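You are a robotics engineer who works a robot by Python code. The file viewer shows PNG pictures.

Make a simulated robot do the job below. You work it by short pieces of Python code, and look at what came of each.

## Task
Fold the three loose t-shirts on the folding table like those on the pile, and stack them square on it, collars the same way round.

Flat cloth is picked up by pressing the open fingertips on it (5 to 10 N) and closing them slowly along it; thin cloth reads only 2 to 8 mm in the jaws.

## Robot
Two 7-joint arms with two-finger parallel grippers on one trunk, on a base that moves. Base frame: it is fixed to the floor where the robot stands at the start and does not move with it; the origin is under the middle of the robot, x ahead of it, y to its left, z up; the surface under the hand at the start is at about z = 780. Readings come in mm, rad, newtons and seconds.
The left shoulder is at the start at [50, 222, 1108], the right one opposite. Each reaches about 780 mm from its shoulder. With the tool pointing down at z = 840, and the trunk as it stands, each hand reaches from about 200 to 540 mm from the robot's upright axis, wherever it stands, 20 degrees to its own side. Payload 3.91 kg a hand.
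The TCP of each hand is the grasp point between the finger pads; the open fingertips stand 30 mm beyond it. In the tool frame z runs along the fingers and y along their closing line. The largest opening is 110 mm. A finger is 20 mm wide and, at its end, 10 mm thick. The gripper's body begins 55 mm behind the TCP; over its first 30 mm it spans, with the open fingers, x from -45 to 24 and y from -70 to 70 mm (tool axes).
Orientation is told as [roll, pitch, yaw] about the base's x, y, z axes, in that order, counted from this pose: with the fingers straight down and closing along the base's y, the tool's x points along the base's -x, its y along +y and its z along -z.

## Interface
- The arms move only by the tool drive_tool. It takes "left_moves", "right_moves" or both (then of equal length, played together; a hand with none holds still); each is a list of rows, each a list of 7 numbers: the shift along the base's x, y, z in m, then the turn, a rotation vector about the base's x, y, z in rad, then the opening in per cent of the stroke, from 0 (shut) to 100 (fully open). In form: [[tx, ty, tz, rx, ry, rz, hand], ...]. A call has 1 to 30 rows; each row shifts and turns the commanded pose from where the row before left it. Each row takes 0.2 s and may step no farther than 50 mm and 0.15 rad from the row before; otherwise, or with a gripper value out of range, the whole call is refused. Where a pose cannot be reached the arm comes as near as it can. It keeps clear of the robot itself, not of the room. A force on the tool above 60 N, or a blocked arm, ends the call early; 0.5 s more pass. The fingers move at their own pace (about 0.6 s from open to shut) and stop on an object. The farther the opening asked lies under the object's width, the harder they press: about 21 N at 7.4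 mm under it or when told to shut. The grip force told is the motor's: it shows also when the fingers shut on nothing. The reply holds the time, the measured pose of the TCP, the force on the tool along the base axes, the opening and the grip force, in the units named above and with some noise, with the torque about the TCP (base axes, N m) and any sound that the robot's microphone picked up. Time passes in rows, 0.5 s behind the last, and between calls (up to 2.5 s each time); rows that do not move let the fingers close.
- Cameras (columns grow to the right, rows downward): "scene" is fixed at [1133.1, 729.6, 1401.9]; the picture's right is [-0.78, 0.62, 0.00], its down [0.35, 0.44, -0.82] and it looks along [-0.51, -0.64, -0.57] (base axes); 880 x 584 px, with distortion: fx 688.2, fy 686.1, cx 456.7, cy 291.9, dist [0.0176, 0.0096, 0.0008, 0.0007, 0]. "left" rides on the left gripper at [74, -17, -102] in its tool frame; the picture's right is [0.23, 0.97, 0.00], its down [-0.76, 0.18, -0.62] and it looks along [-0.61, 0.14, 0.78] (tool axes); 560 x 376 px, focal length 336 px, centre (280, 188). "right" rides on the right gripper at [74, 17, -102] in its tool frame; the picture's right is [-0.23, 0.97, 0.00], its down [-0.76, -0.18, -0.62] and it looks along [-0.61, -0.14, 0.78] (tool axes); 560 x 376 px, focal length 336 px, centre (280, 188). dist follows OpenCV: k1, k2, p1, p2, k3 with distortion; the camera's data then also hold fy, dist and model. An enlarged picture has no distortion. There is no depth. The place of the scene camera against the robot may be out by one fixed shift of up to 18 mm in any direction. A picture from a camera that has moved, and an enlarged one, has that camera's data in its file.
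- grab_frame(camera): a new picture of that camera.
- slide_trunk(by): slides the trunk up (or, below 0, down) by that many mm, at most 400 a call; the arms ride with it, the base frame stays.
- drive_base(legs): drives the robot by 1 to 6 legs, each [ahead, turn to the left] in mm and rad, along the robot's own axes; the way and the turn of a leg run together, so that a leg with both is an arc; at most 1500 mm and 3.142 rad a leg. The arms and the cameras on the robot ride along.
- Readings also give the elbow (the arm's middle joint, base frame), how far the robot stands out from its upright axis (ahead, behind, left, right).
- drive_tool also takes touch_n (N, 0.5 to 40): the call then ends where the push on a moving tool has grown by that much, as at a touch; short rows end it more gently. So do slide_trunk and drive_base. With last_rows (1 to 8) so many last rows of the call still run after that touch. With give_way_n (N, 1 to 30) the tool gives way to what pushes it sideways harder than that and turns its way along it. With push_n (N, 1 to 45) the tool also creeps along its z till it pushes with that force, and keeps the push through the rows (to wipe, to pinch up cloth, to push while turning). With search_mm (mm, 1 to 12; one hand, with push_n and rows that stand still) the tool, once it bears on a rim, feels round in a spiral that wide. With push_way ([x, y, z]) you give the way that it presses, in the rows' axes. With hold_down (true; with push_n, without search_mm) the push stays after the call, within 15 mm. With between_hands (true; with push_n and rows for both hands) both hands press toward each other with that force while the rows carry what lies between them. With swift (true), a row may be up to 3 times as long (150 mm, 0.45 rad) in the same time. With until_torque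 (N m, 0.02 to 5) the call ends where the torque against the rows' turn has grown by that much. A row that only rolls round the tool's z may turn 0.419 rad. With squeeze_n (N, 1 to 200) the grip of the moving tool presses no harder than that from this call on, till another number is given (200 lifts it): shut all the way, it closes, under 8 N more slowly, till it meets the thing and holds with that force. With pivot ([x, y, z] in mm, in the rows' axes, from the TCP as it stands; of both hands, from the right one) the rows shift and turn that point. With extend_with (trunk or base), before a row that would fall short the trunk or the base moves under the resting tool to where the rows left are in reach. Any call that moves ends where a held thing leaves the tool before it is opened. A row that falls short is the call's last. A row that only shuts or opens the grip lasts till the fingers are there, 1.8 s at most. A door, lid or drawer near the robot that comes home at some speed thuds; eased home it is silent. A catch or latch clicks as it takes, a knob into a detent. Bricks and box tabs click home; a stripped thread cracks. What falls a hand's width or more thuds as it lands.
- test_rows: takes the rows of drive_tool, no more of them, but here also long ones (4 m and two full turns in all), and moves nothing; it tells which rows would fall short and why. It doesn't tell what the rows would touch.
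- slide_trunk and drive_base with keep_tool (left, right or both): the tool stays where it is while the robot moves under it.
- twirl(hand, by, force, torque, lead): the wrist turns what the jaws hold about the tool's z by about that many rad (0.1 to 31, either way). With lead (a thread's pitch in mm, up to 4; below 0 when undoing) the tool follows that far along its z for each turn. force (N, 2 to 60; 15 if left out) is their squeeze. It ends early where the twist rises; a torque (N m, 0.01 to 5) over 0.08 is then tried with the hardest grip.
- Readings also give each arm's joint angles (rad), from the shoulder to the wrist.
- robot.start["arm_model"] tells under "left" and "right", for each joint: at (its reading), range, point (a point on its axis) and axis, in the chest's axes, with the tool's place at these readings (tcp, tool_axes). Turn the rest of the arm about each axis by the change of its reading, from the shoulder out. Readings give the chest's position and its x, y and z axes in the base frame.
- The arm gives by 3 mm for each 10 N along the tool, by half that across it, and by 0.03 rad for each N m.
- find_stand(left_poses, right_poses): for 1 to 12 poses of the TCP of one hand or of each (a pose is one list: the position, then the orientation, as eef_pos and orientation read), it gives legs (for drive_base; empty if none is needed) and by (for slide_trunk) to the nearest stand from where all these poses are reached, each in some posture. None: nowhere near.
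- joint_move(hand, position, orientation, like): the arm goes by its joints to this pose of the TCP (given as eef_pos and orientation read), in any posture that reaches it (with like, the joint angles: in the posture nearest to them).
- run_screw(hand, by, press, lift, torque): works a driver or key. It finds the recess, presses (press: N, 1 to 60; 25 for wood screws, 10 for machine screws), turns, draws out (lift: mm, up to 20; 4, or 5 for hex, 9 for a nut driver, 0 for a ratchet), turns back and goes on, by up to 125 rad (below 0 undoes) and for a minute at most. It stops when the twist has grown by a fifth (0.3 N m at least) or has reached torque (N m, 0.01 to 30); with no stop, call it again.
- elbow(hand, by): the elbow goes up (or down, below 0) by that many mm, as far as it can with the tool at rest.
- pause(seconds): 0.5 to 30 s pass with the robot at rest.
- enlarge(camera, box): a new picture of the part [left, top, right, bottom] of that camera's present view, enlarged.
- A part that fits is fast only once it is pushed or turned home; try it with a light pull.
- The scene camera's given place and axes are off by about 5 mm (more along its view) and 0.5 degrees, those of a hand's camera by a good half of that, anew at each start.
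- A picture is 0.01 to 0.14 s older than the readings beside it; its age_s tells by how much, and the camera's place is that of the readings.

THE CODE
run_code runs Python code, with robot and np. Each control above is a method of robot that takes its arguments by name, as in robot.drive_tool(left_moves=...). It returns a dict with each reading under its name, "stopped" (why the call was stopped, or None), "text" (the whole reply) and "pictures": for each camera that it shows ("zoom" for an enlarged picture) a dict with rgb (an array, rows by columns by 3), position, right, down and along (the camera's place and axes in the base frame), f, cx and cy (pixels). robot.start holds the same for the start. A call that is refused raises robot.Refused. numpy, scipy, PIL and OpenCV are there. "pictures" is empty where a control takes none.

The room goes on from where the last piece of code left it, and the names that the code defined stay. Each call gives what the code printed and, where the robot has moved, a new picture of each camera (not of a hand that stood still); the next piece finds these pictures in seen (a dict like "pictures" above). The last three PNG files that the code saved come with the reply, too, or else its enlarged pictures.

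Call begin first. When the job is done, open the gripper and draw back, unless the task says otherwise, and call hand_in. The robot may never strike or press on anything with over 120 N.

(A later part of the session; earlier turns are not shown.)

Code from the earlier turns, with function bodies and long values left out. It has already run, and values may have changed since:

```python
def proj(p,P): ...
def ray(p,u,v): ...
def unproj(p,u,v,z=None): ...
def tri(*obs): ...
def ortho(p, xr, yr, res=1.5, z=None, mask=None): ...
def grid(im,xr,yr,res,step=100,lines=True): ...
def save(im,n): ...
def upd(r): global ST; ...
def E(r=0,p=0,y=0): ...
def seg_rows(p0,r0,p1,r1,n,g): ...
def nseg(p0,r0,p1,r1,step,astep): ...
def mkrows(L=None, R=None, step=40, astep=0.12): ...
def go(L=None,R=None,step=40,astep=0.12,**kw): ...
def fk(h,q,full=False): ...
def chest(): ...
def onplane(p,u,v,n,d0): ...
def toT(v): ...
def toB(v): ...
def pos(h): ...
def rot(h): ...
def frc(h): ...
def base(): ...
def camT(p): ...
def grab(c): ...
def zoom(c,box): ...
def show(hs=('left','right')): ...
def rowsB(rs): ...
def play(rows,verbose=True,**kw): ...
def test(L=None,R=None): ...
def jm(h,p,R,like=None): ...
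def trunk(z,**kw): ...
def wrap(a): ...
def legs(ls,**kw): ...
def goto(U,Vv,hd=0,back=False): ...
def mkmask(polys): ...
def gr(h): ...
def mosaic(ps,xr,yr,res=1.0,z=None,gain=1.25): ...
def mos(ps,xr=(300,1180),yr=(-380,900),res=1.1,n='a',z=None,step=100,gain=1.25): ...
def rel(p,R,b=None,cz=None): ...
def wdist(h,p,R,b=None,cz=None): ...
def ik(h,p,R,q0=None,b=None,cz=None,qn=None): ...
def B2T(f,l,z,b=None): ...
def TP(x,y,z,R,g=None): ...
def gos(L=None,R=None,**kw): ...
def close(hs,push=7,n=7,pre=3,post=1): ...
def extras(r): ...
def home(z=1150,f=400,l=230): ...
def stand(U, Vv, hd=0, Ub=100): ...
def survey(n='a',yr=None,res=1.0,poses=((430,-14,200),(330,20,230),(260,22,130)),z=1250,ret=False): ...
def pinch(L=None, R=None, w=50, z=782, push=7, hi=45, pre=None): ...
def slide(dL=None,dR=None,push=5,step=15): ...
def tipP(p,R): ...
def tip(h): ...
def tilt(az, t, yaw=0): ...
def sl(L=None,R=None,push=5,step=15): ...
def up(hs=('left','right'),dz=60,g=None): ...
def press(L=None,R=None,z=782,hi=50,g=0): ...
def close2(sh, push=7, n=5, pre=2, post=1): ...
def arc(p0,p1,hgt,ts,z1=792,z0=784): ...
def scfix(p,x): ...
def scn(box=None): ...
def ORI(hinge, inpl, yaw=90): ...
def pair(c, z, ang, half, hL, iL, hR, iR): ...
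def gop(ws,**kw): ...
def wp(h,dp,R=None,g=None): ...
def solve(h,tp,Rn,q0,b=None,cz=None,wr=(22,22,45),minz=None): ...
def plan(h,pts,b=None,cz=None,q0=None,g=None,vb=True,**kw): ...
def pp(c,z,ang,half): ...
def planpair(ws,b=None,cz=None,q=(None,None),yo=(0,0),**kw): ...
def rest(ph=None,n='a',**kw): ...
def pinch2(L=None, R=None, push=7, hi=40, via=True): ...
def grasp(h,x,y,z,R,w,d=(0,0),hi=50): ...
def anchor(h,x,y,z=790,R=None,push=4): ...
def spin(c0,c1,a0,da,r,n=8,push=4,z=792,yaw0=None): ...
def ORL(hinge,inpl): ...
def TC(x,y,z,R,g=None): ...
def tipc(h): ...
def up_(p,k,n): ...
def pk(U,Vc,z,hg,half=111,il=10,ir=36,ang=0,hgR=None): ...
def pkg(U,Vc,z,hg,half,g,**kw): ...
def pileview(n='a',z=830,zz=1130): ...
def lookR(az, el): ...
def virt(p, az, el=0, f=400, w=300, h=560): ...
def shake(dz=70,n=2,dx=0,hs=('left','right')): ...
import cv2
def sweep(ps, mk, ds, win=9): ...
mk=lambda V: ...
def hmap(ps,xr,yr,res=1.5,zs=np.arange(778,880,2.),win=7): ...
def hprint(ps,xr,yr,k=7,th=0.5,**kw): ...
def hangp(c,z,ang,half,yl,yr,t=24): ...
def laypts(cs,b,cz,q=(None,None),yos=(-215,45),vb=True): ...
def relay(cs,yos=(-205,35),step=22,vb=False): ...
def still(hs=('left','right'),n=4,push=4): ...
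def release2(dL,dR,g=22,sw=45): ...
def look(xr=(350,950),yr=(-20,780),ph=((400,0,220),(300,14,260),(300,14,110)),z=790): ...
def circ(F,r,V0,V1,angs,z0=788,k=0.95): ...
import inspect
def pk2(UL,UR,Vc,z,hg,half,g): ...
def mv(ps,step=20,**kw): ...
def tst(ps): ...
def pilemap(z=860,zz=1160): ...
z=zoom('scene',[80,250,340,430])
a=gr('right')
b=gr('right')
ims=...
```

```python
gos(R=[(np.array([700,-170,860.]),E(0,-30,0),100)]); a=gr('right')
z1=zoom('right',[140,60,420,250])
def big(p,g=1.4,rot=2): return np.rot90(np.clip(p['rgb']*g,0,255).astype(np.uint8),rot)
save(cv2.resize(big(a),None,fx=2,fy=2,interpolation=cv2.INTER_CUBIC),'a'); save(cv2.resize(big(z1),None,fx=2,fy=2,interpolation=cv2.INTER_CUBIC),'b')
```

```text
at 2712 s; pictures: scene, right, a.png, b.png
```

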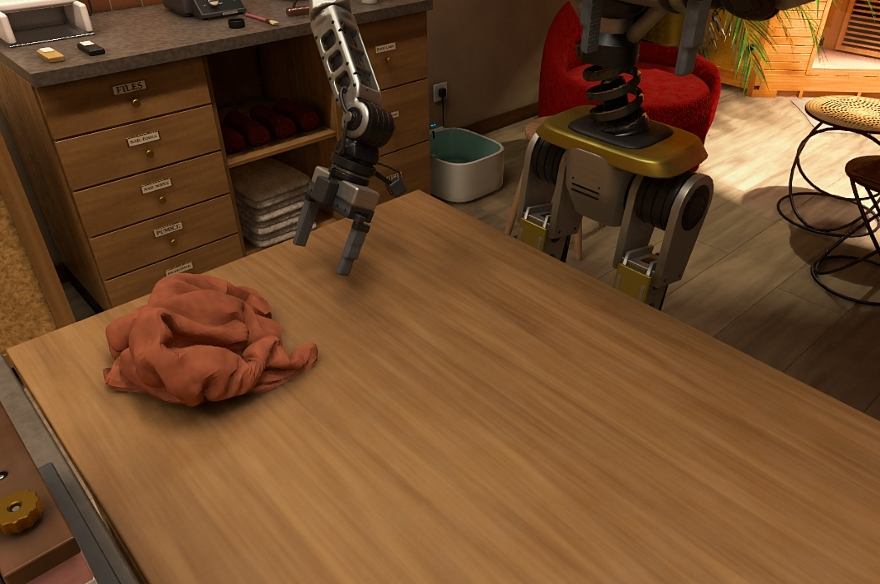

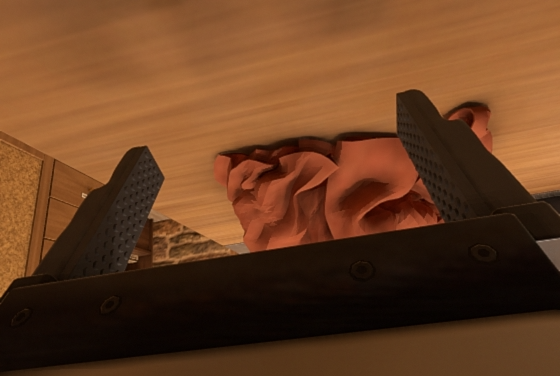

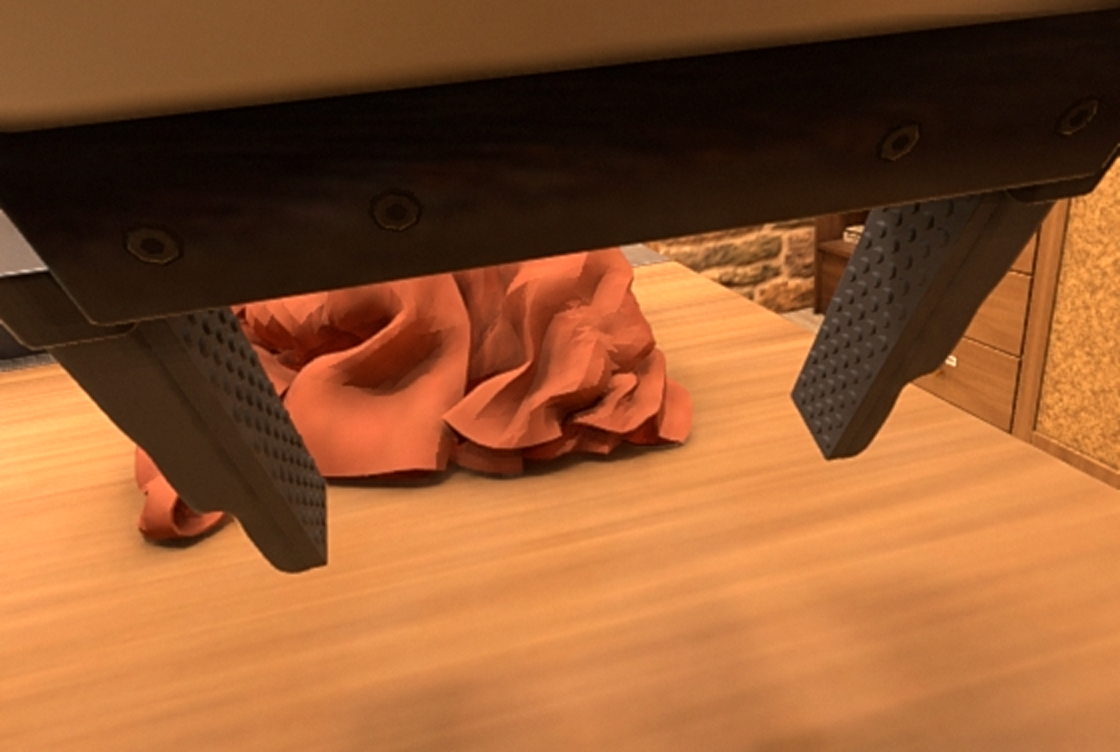

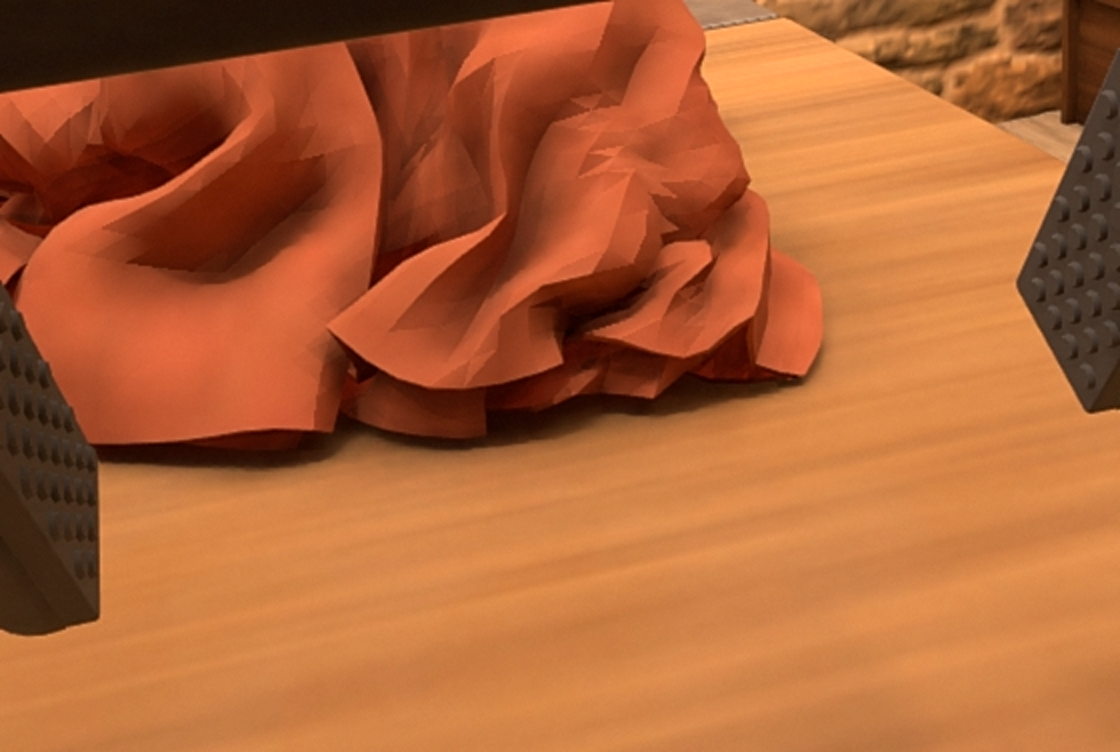

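```python
gos(R=[(np.array([790,-130,900.]),E(0,-5,0),100)]); c=gr('right'); zc=zoom('right',[180,20,420,181])
save(cv2.resize(big(zc),None,fx=2,fy=2,interpolation=cv2.INTER_CUBIC),'b')
```

```text
(*obs)
at 2713 s; pictures: scene, right, b.png
```

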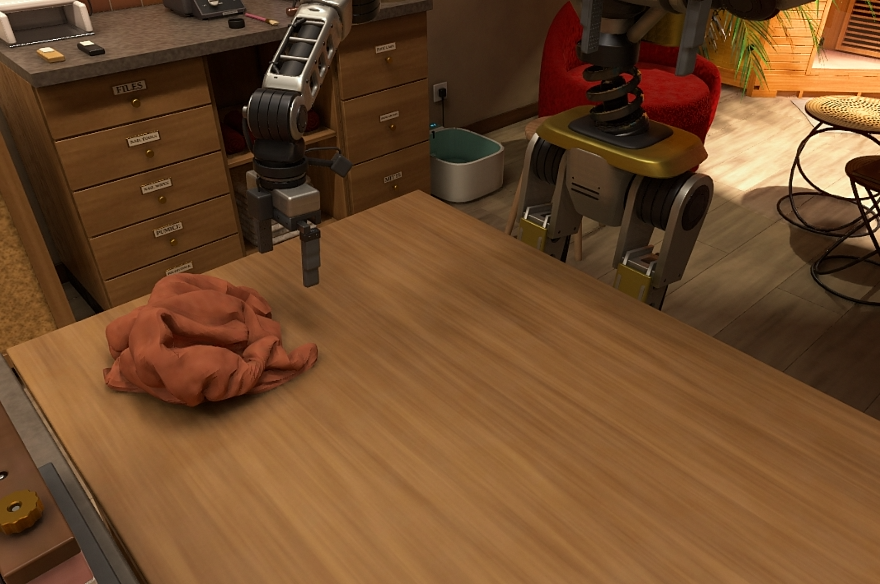

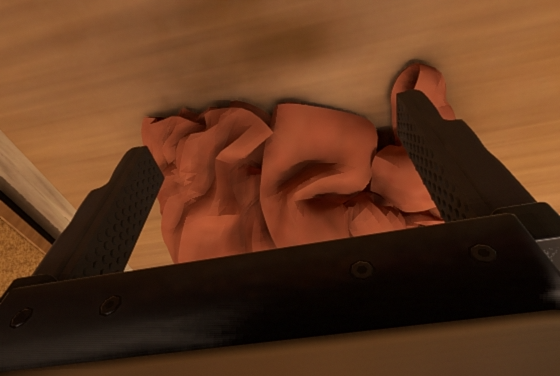

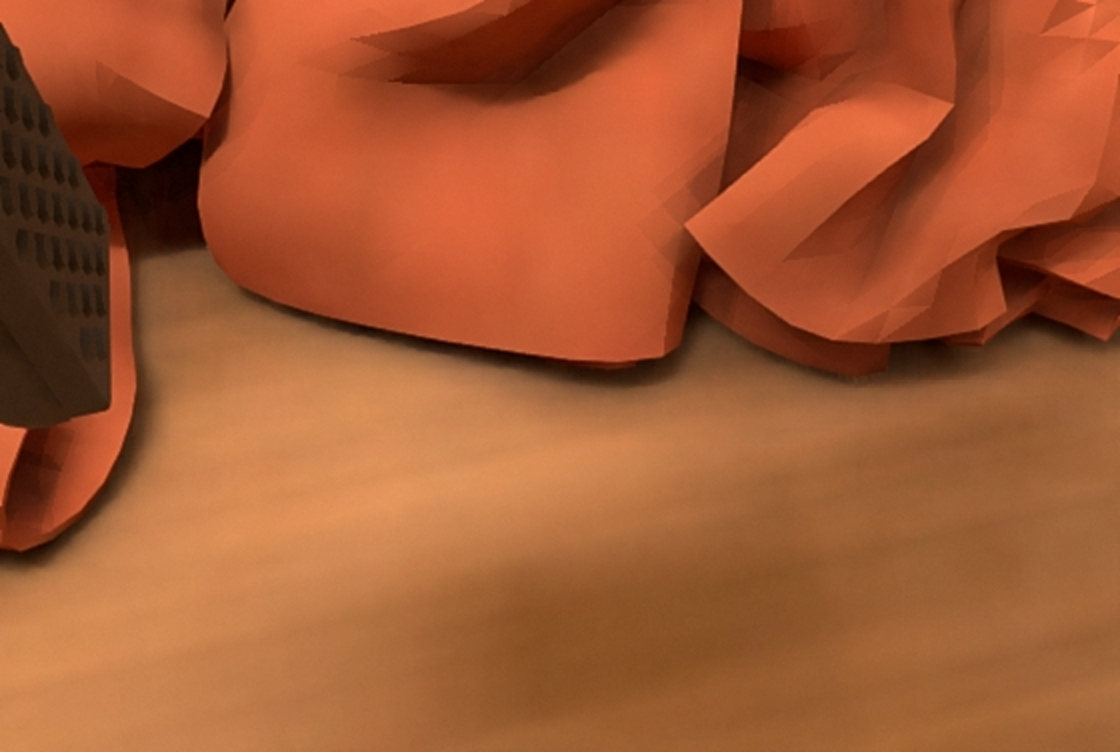

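```python
def P(x,y): return (560-x/2-0.5,376-y/2-0.5)
for n,(p,q) in {'corner':((330,326),(686,226)),'seam':((503,215),(953,103)),'hem1':((432,388),(838,340)),'hem2':((562,365),(1005,315)),'low':((485,437),(887,371)),'flat':((332,431),(663,357))}.items():
    print(n,tri((z1,*P(*p)),(zc,*P(*q))))
```

```text
corner (array([ 832.6, -144.5,  804.1]), [0.3, 0.3])
seam (array([ 833. , -182.9,  820.8]), [0.6, 0.6])
hem1 (array([ 814. , -162.2,  795.7]), [0.2, 0.2])
hem2 (array([ 812.4, -187.2,  795.7]), [0.1, 0.1])
low (array([ 814.1, -170.8,  782.9]), [0.3, 0.3])
flat (array([ 823.1, -139.9,  785.6]), [1.6, 1.6])
at 2713 s; pictures: none, as the robot has not moved
```

```python
gos(R=[(np.array([740,-160,1000.]),tilt(0,8,45),36)])
trunk(1070,keep_tool='right')
grasp('right',826,-160,787,tilt(0,12,90),36,hi=70)
gos(R=[wp('right',[-30,0,60])],step=15)
z=zoom('scene',[150,230,370,400]); save(z['rgb'],'c'); show()
```

```text
right tip [ 826.3 -160.1  788.2] w 4.0 gf 21.3 F [0.5 0.2 1.4]
left pos [ 523.   218.1 1045.3] ori [ 0.2 -0.1  0.7] F [-0.4  0.1  0.1] w 109.9 gf 0.0 elb [ 354.  447. 1198.] q [ 2.47  1.02 -2.    2.1   2.13 -1.66  1.01]
right pos [ 790.6 -159.5  876.8] ori [-12.2  -0.3  90. ] F [ 1.6  0.4 -0.2] w 3.9 gf 20.9 elb [ 530. -342. 1104.] q [ 1.72  0.42 -1.88  1.2   1.64 -1.24 -0.78]
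t 2735.0 base [195.2 -16.1   0.7] chestz 1071.5 stopped None 07:37
at 2735 s; pictures: scene, right, left, c.png
```

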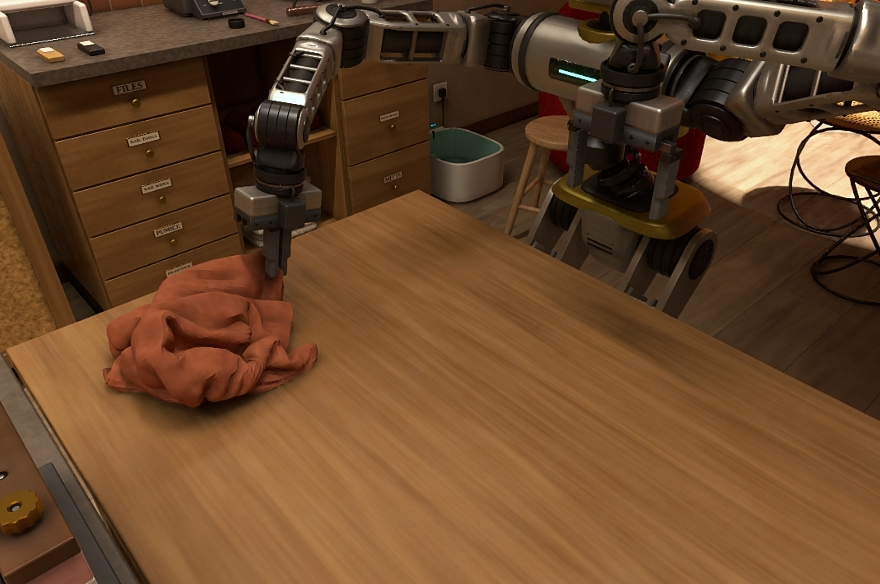

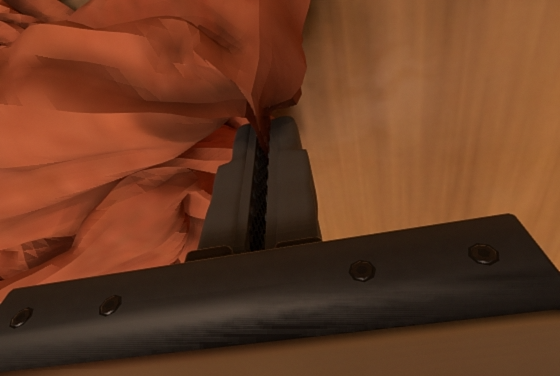

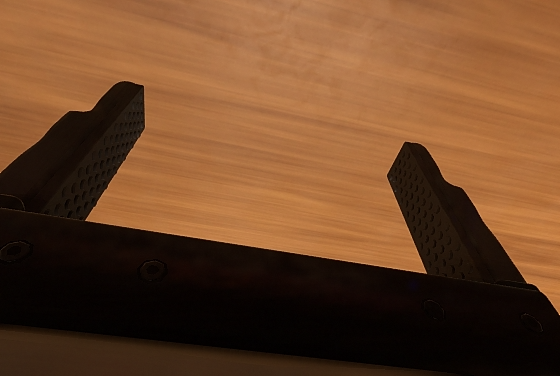

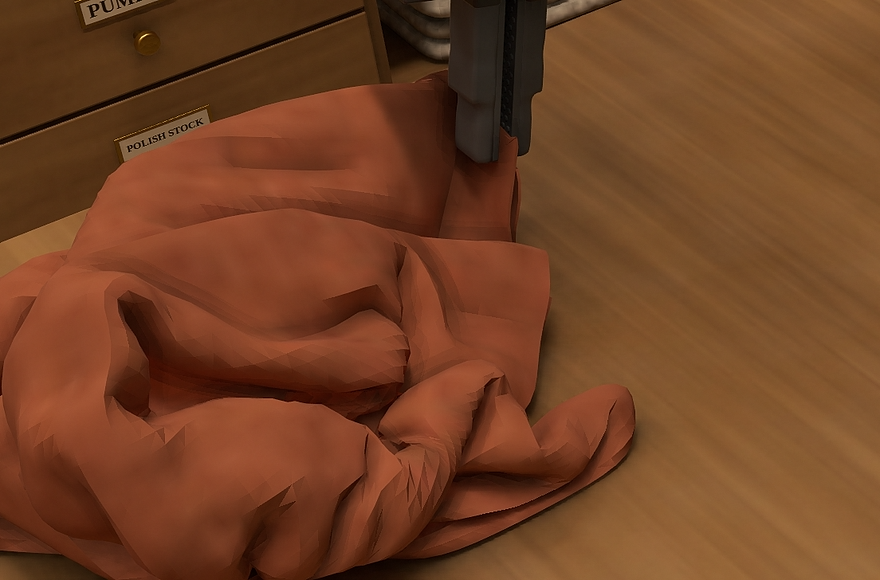

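```python
gos(L=[(B2T(300,330,1100),E(0,0,0),100)])
gos(R=[TP(740,-140,950,tilt(0,8,90)),TP(690,-100,1080,tilt(0,10,90))],step=30)
z=zoom('scene',[80,30,480,430]); save(z['rgb'],'c'); show()
```

```text
left pos [ 490.8  317.9 1099. ] ori [0.  0.1 0.2] F [-0.2 -0.6  0.1] w 109.9 gf 0.0 elb [ 294.  484. 1154.] q [ 2.65  1.28 -1.98  2.    2.12 -2.01  0.77]
right pos [ 683.8 -100.9 1111.8] ori [-9.8 -0.1 90.1] F [-0.1 -0.4 -0.9] w 3.9 gf 20.9 elb [ 486. -328. 1226.] q [ 2.16  0.38 -1.68  1.35  1.94 -1.7  -0.58]
t 2738.5 base [195.2 -16.1   0.7] chestz 1069.4 stopped None 07:38
at 2739 s; pictures: scene, right, left, c.png
```

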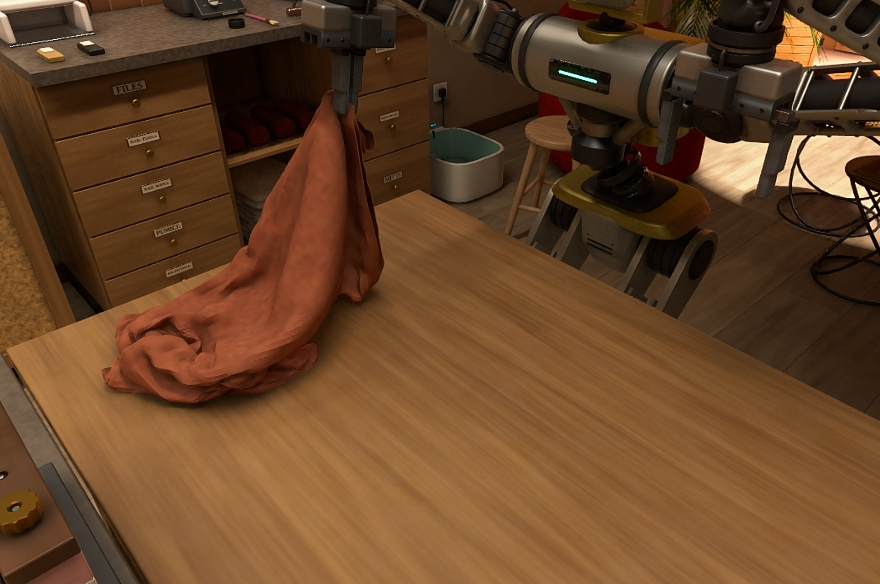

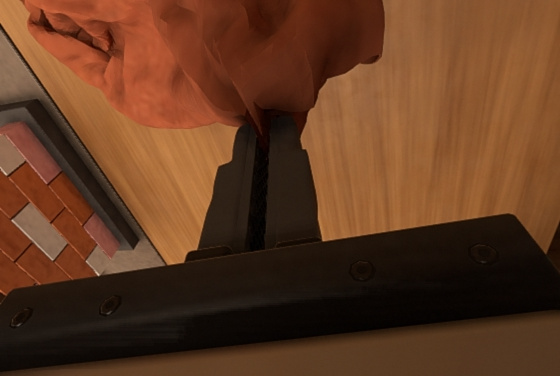

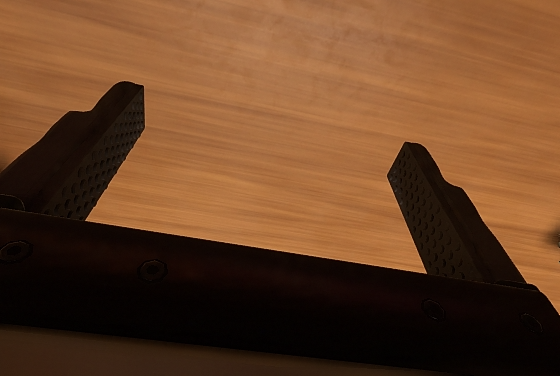

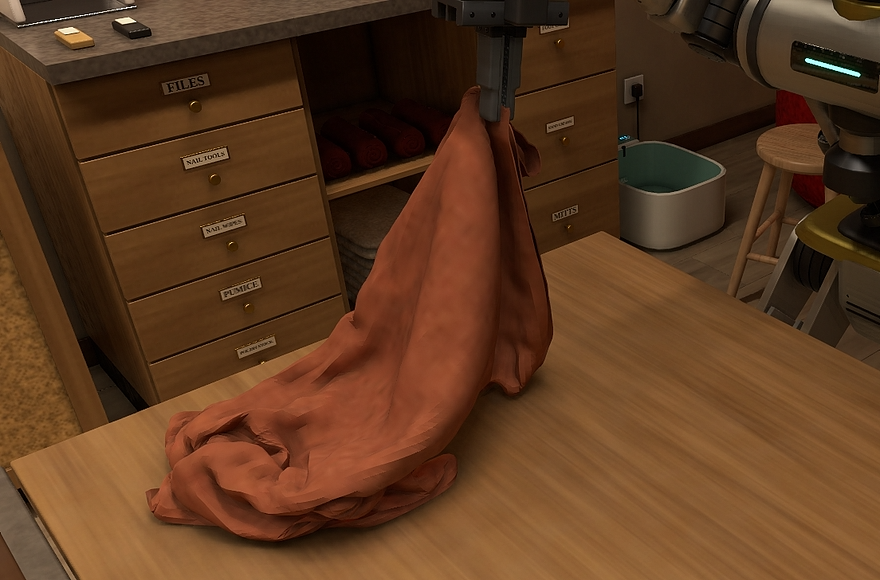

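```python
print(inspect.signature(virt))
gos(L=[(np.array([470,130,1010.]),tilt(-45,25,-45),100)]); a=gr('left')
save(cv2.resize(big(a),None,fx=2,fy=2,interpolation=cv2.INTER_CUBIC),'a'); show()
```

```text
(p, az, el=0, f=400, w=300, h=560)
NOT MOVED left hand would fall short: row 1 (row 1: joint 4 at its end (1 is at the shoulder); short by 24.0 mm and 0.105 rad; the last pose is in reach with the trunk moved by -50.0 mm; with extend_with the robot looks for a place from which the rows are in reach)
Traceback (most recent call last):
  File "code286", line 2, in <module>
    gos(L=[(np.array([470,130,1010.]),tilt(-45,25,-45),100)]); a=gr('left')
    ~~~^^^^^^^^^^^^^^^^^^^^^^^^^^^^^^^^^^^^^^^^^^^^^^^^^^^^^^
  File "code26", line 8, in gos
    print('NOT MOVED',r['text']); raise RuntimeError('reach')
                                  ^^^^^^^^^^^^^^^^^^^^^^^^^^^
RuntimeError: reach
at 2740 s; pictures: scene
```

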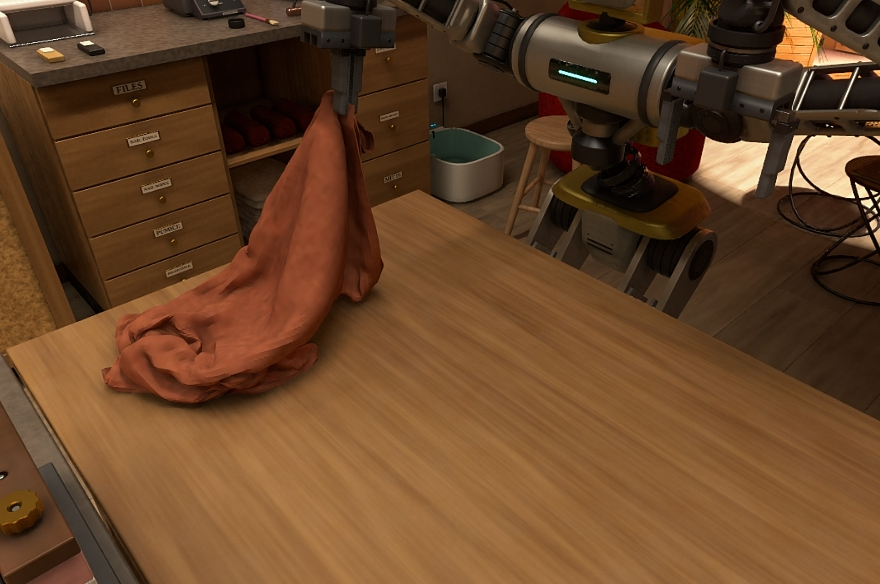

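```python
gos(L=[(np.array([560,130,930.]),tilt(-60,38,-60),100)]); a=gr('left')
save(cv2.resize(big(a),None,fx=2,fy=2,interpolation=cv2.INTER_CUBIC),'a'); show()
```

```text
left pos [561.3 130.8 930.4] ori [  0.3 -38.2 -60.5] F [-0.4 -0.7 -0.1] w 109.9 gf 0.0 elb [ 352.  479. 1124.] q [ 2.12  1.19 -2.13  2.36  1.65 -0.74  0.06]
right pos [ 683.9 -100.7 1111.5] ori [-9.8 -0.1 90.1] F [ 0.1  0.6 -0.6] w 3.9 gf 21.1 elb [ 490. -327. 1221.] q [ 2.16  0.37 -1.68  1.34  1.94 -1.7  -0.58]
t 2742.7 base [195.2 -16.1   0.7] chestz 1066.6 stopped None 07:39
at 2743 s; pictures: scene, left, a.png
```

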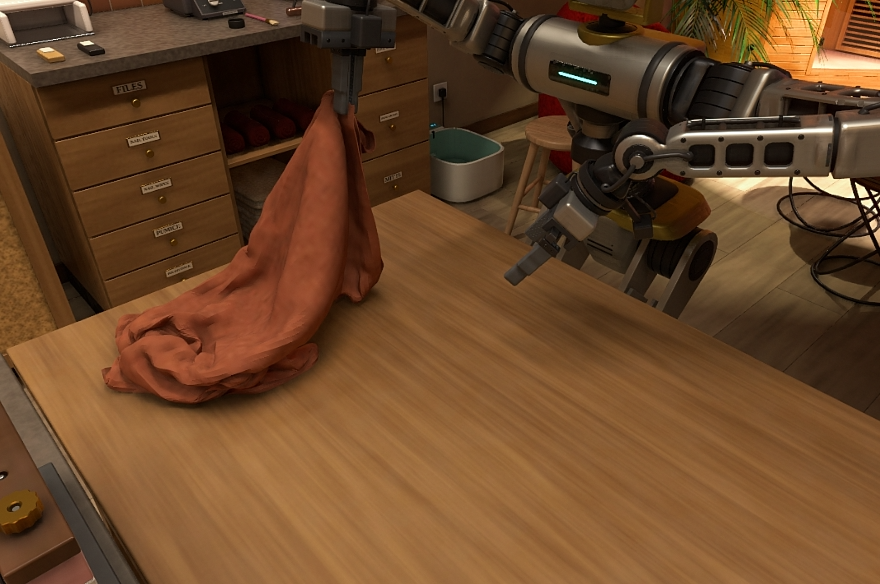

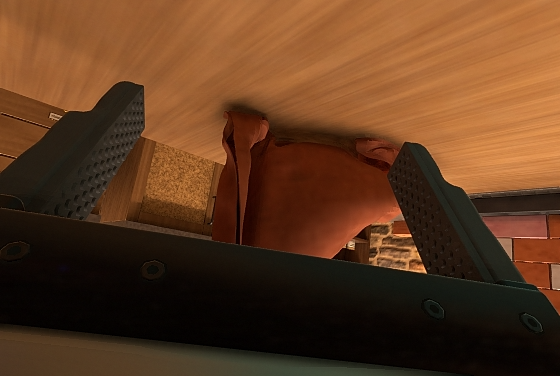

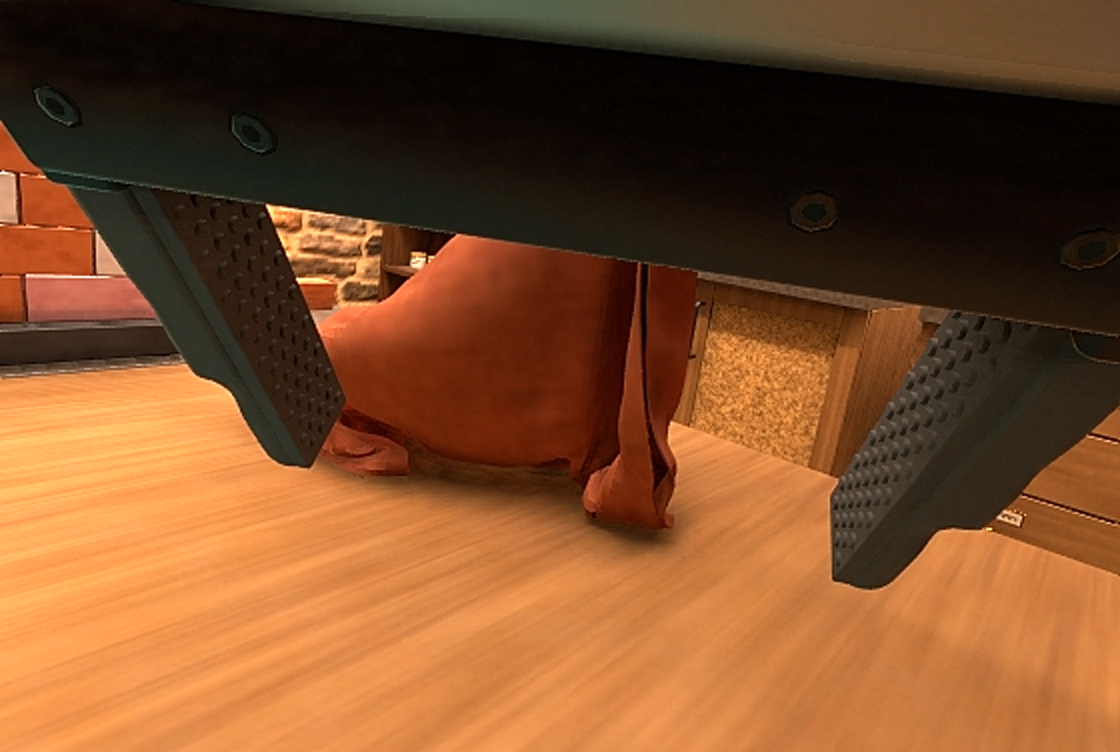

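```python
zl=zoom('left',[190,85,340,186]); save(cv2.resize(big(zl),None,fx=1.6,fy=1.6,interpolation=cv2.INTER_CUBIC),'a')
zs=zoom('scene',[300,220,420,320]); save(zs['rgb'],'b'); print(zs['rgb'].shape)
zt=zoom('scene',[290,70,410,190]); save(zt['rgb'],'c')
```

```text
(580, 880, 3)
at 2744 s; pictures: a.png, b.png, c.png
```

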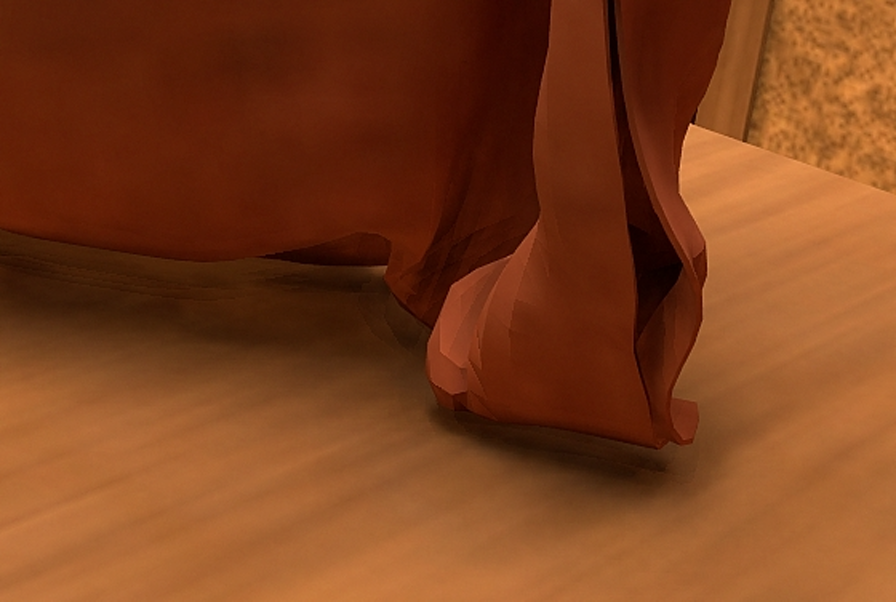

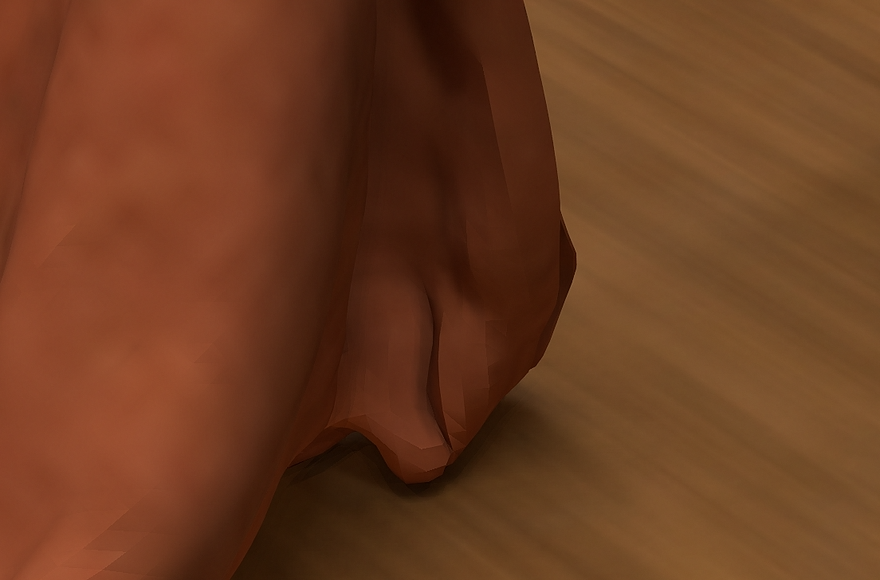

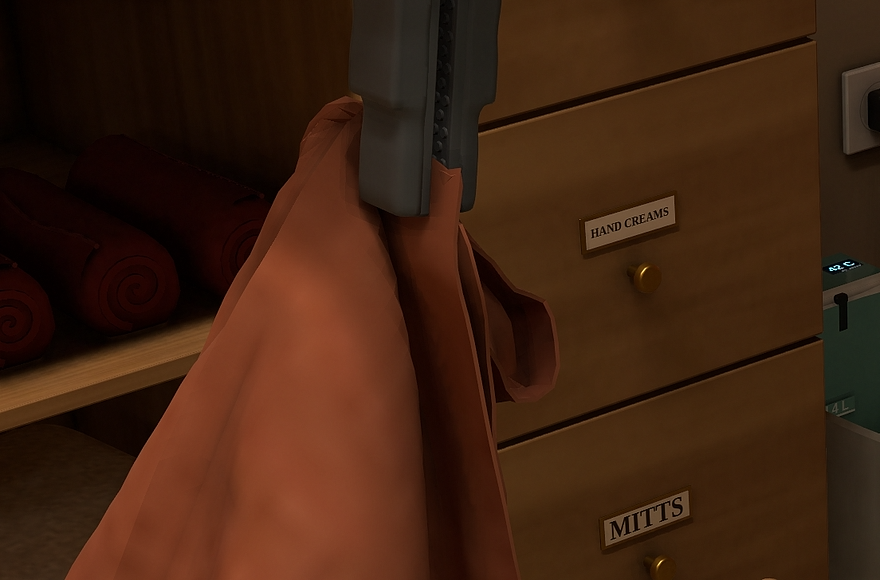

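```python
def Q(x,y,s=1.6): return (559.5-x/s,375.5-y/s)
print(tri((zl,*Q(660,447)),(zs,530,372)))
print(tri((zl,*Q(455,408)),(zs,415,483)))
print(tri((zl,*Q(705,250)),(zs,576,262)))
gos(L=[(np.array([540,10,900.]),tilt(-40,30,-40),100)]); a2=gr('left')
save(cv2.resize(big(a2),None,fx=2,fy=2,interpolation=cv2.INTER_CUBIC),'a'); show()
```

```text
(array([ 659.2, -113.1,  788.1]), [1.4, 1.4])
(array([ 705.2, -105.2,  778.4]), [0.1, 0.1])
(array([652.2, -98.2, 833. ]), [3.0, 3.0])
left pos [538.8   9.5 900. ] ori [  0.  -29.6 -39.8] F [ 0.6 -0.1  0.2] w 109.9 gf 0.2 elb [ 491.  337. 1170.] q [ 2.    0.51 -1.98  2.36  1.17 -0.97  1.3 ]
right pos [ 683.9 -100.1 1111.2] ori [-9.8 -0.1 90.1] F [-0.8 -0.2 -0.3] w 3.9 gf 20.6 elb [ 489. -328. 1223.] q [ 2.16  0.38 -1.68  1.35  1.94 -1.7  -0.58]
t 2744.8 base [195.2 -16.1   0.7] chestz 1068.3 stopped None 07:40
at 2745 s; pictures: scene, left, a.png
```

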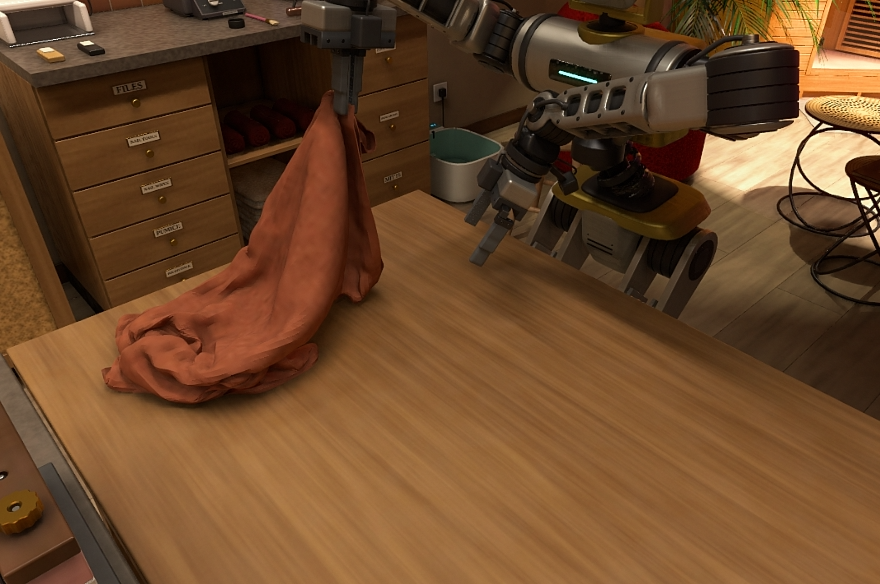

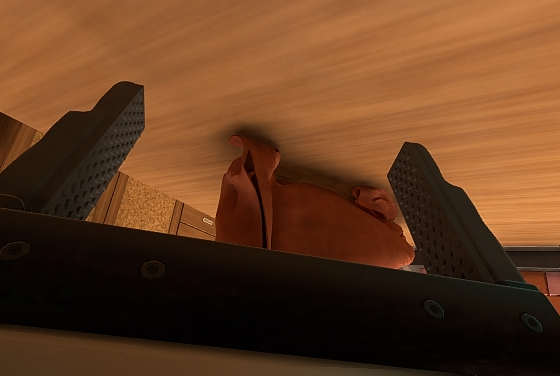

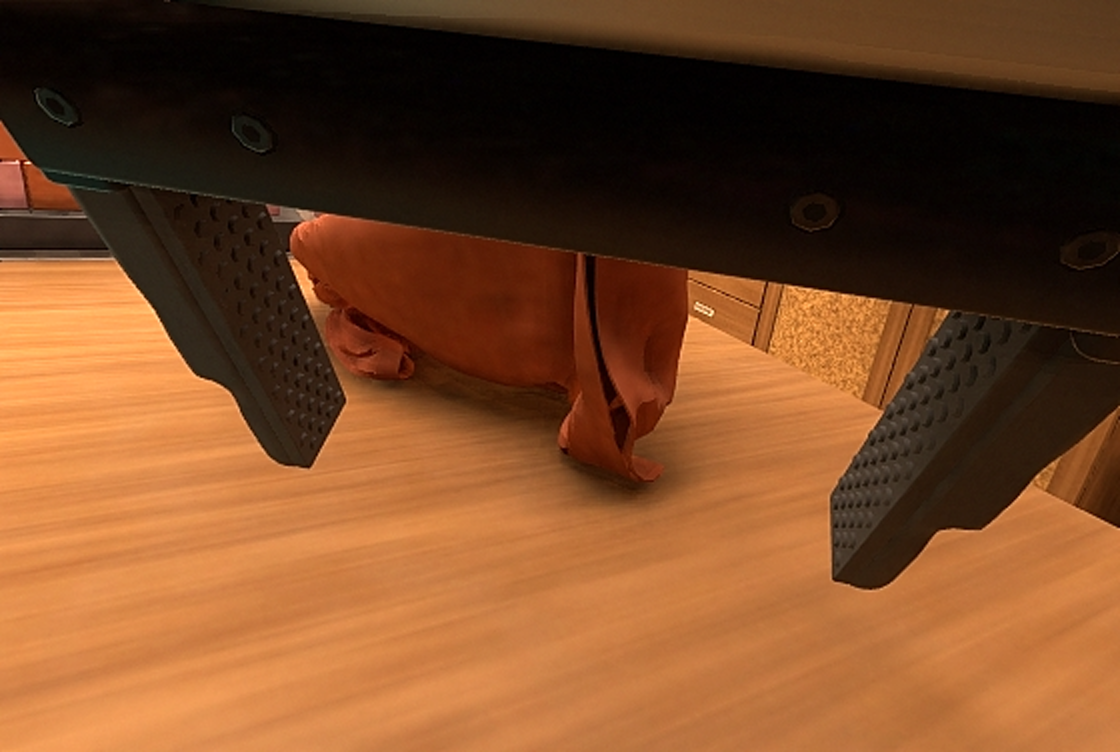

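```python
gos(L=[(np.array([520,140,900.]),tilt(-30,35,-30),100)])
trunk(1180)
gos(R=[TP(680,-30,1195,tilt(0,10,90))],L=[(np.array([530,90,950.]),tilt(-30,35,-30),100)],step=20)
robot.pause(seconds=1.5)
a2=gr('left'); zs=zoom('scene',[300,150,480,330]); save(zs['rgb'],'b')
save(cv2.resize(big(a2),None,fx=2,fy=2,interpolation=cv2.INTER_CUBIC),'a'); show()
```

```text
NOT MOVED left hand would fall short: row 1 (row 1: joint 4 at its end (1 is at the shoulder); short by 73.0 mm and 0.105 rad; the last pose is in reach with the trunk moved by -150.0 mm; with extend_with the robot looks for a place from which the rows are in reach)
Traceback (most recent call last):
  File "code290", line 1, in <module>
    gos(L=[(np.array([520,140,900.]),tilt(-30,35,-30),100)])
    ~~~^^^^^^^^^^^^^^^^^^^^^^^^^^^^^^^^^^^^^^^^^^^^^^^^^^^^^
  File "code26", line 8, in gos
    print('NOT MOVED',r['text']); raise RuntimeError('reach')
                                  ^^^^^^^^^^^^^^^^^^^^^^^^^^^
RuntimeError: reach
at 2746 s; pictures: scene
```

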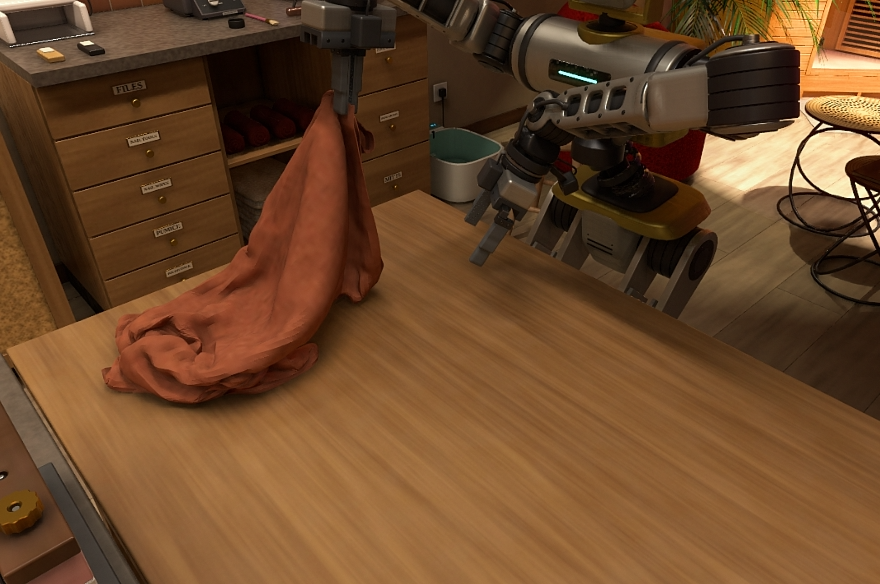

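```python
legs([[-120,0]])
trunk(1180)
gos(R=[TP(620,-30,1195,tilt(0,14,90))],L=[(np.array([450,40,950.]),tilt(-25,30,-25),100)],step=20)
robot.pause(seconds=1.5)
a2=gr('left'); zs=zoom('scene',[340,150,540,330]); save(zs['rgb'],'b')
save(cv2.resize(big(a2),None,fx=2,fy=2,interpolation=cv2.INTER_CUBIC),'a'); show()
```

```text
left pos [449.5  39.4 950.1] ori [  0.1 -30.  -25.1] F [ 0.6  0.9 -0.4] w 109.9 gf 0.1 elb [ 379.  342. 1236.] q [ 1.82  0.53 -2.08  2.29  0.9  -1.06  1.54]
right pos [ 612.4  -31.  1227.7] ori [-14.1   0.2  89.9] F [ 0.2  0.7 -1.2] w 3.9 gf 21.3 elb [ 387. -239. 1329.] q [ 2.1   0.07 -1.67  0.94  1.84 -1.68 -0.68]
t 2750.7 base [ 70.9 -23.2   0.8] chestz 1180.9 stopped None 07:41
at 2752 s; pictures: scene, right, left, b.png, a.png
```

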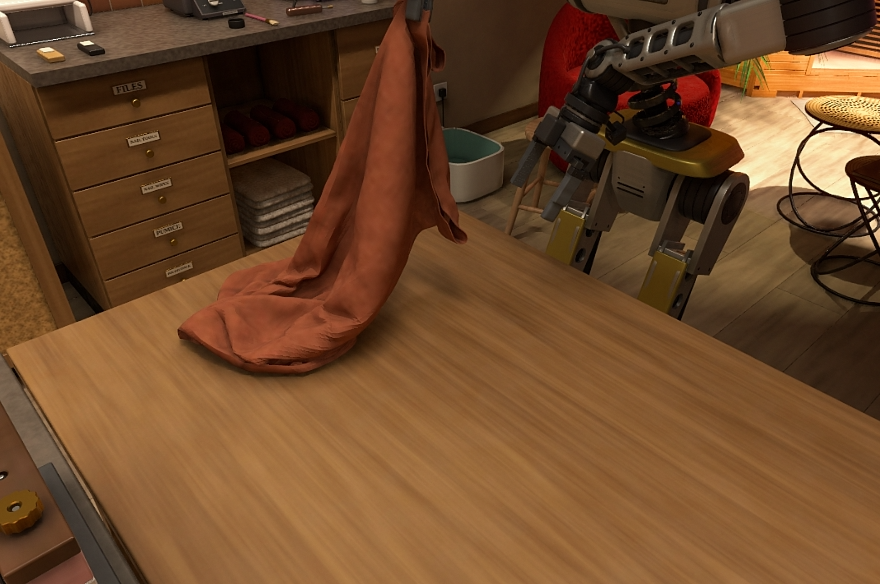

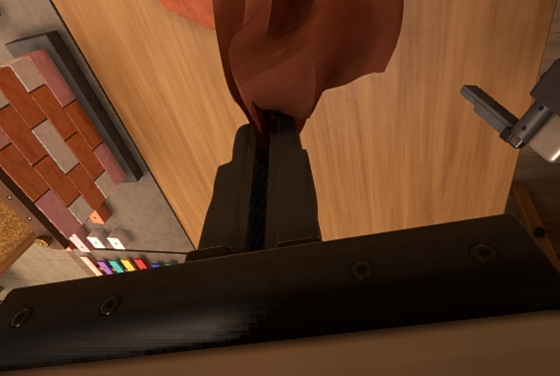

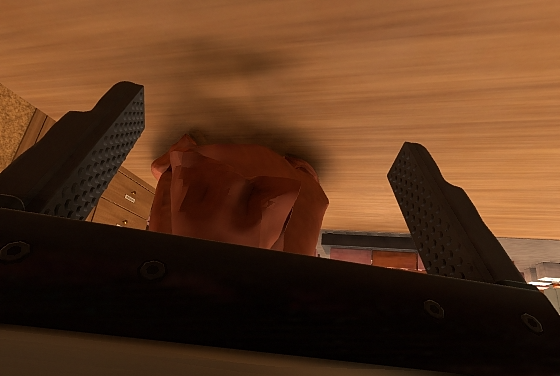

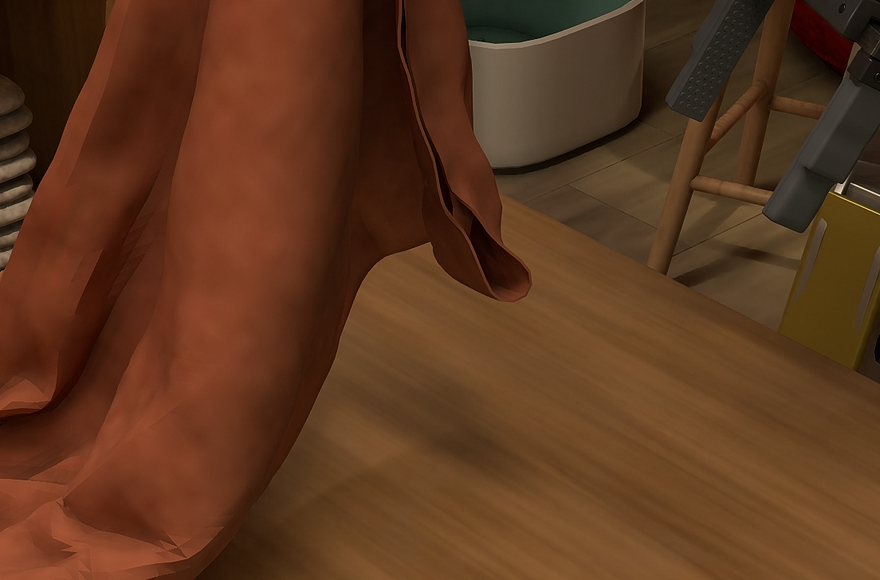

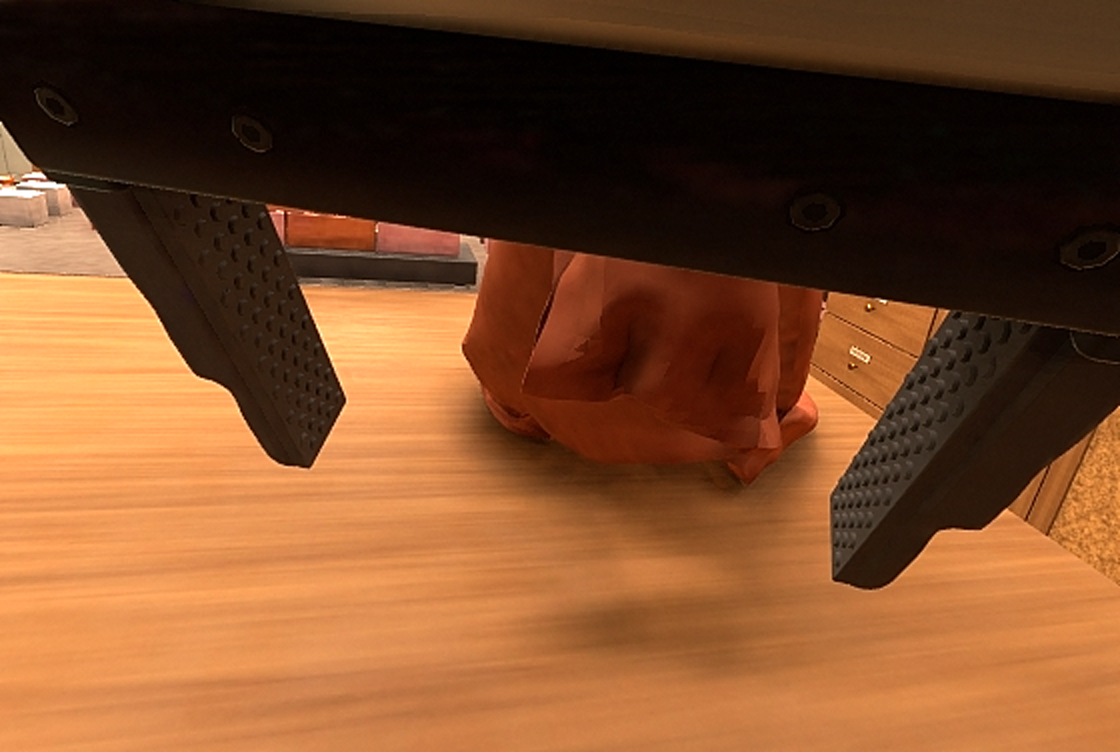

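```python
z1=zoom('scene',[380,0,500,130]); z2=zoom('scene',[390,120,510,250])
save(np.vstack([np.clip(z1['rgb'][:,150:750]*1.5,0,255),np.clip(z2['rgb'][:,150:750]*1.5,0,255)]).astype(np.uint8),'b')
gos(L=[(np.array([520,170,1000.]),tilt(-65,52,-65),100)]); a=gr('left')
save(cv2.resize(big(a,1.8),None,fx=2,fy=2,interpolation=cv2.INTER_CUBIC),'a')
```

```text
at 2755 s; pictures: scene, left, b.png, a.png
```

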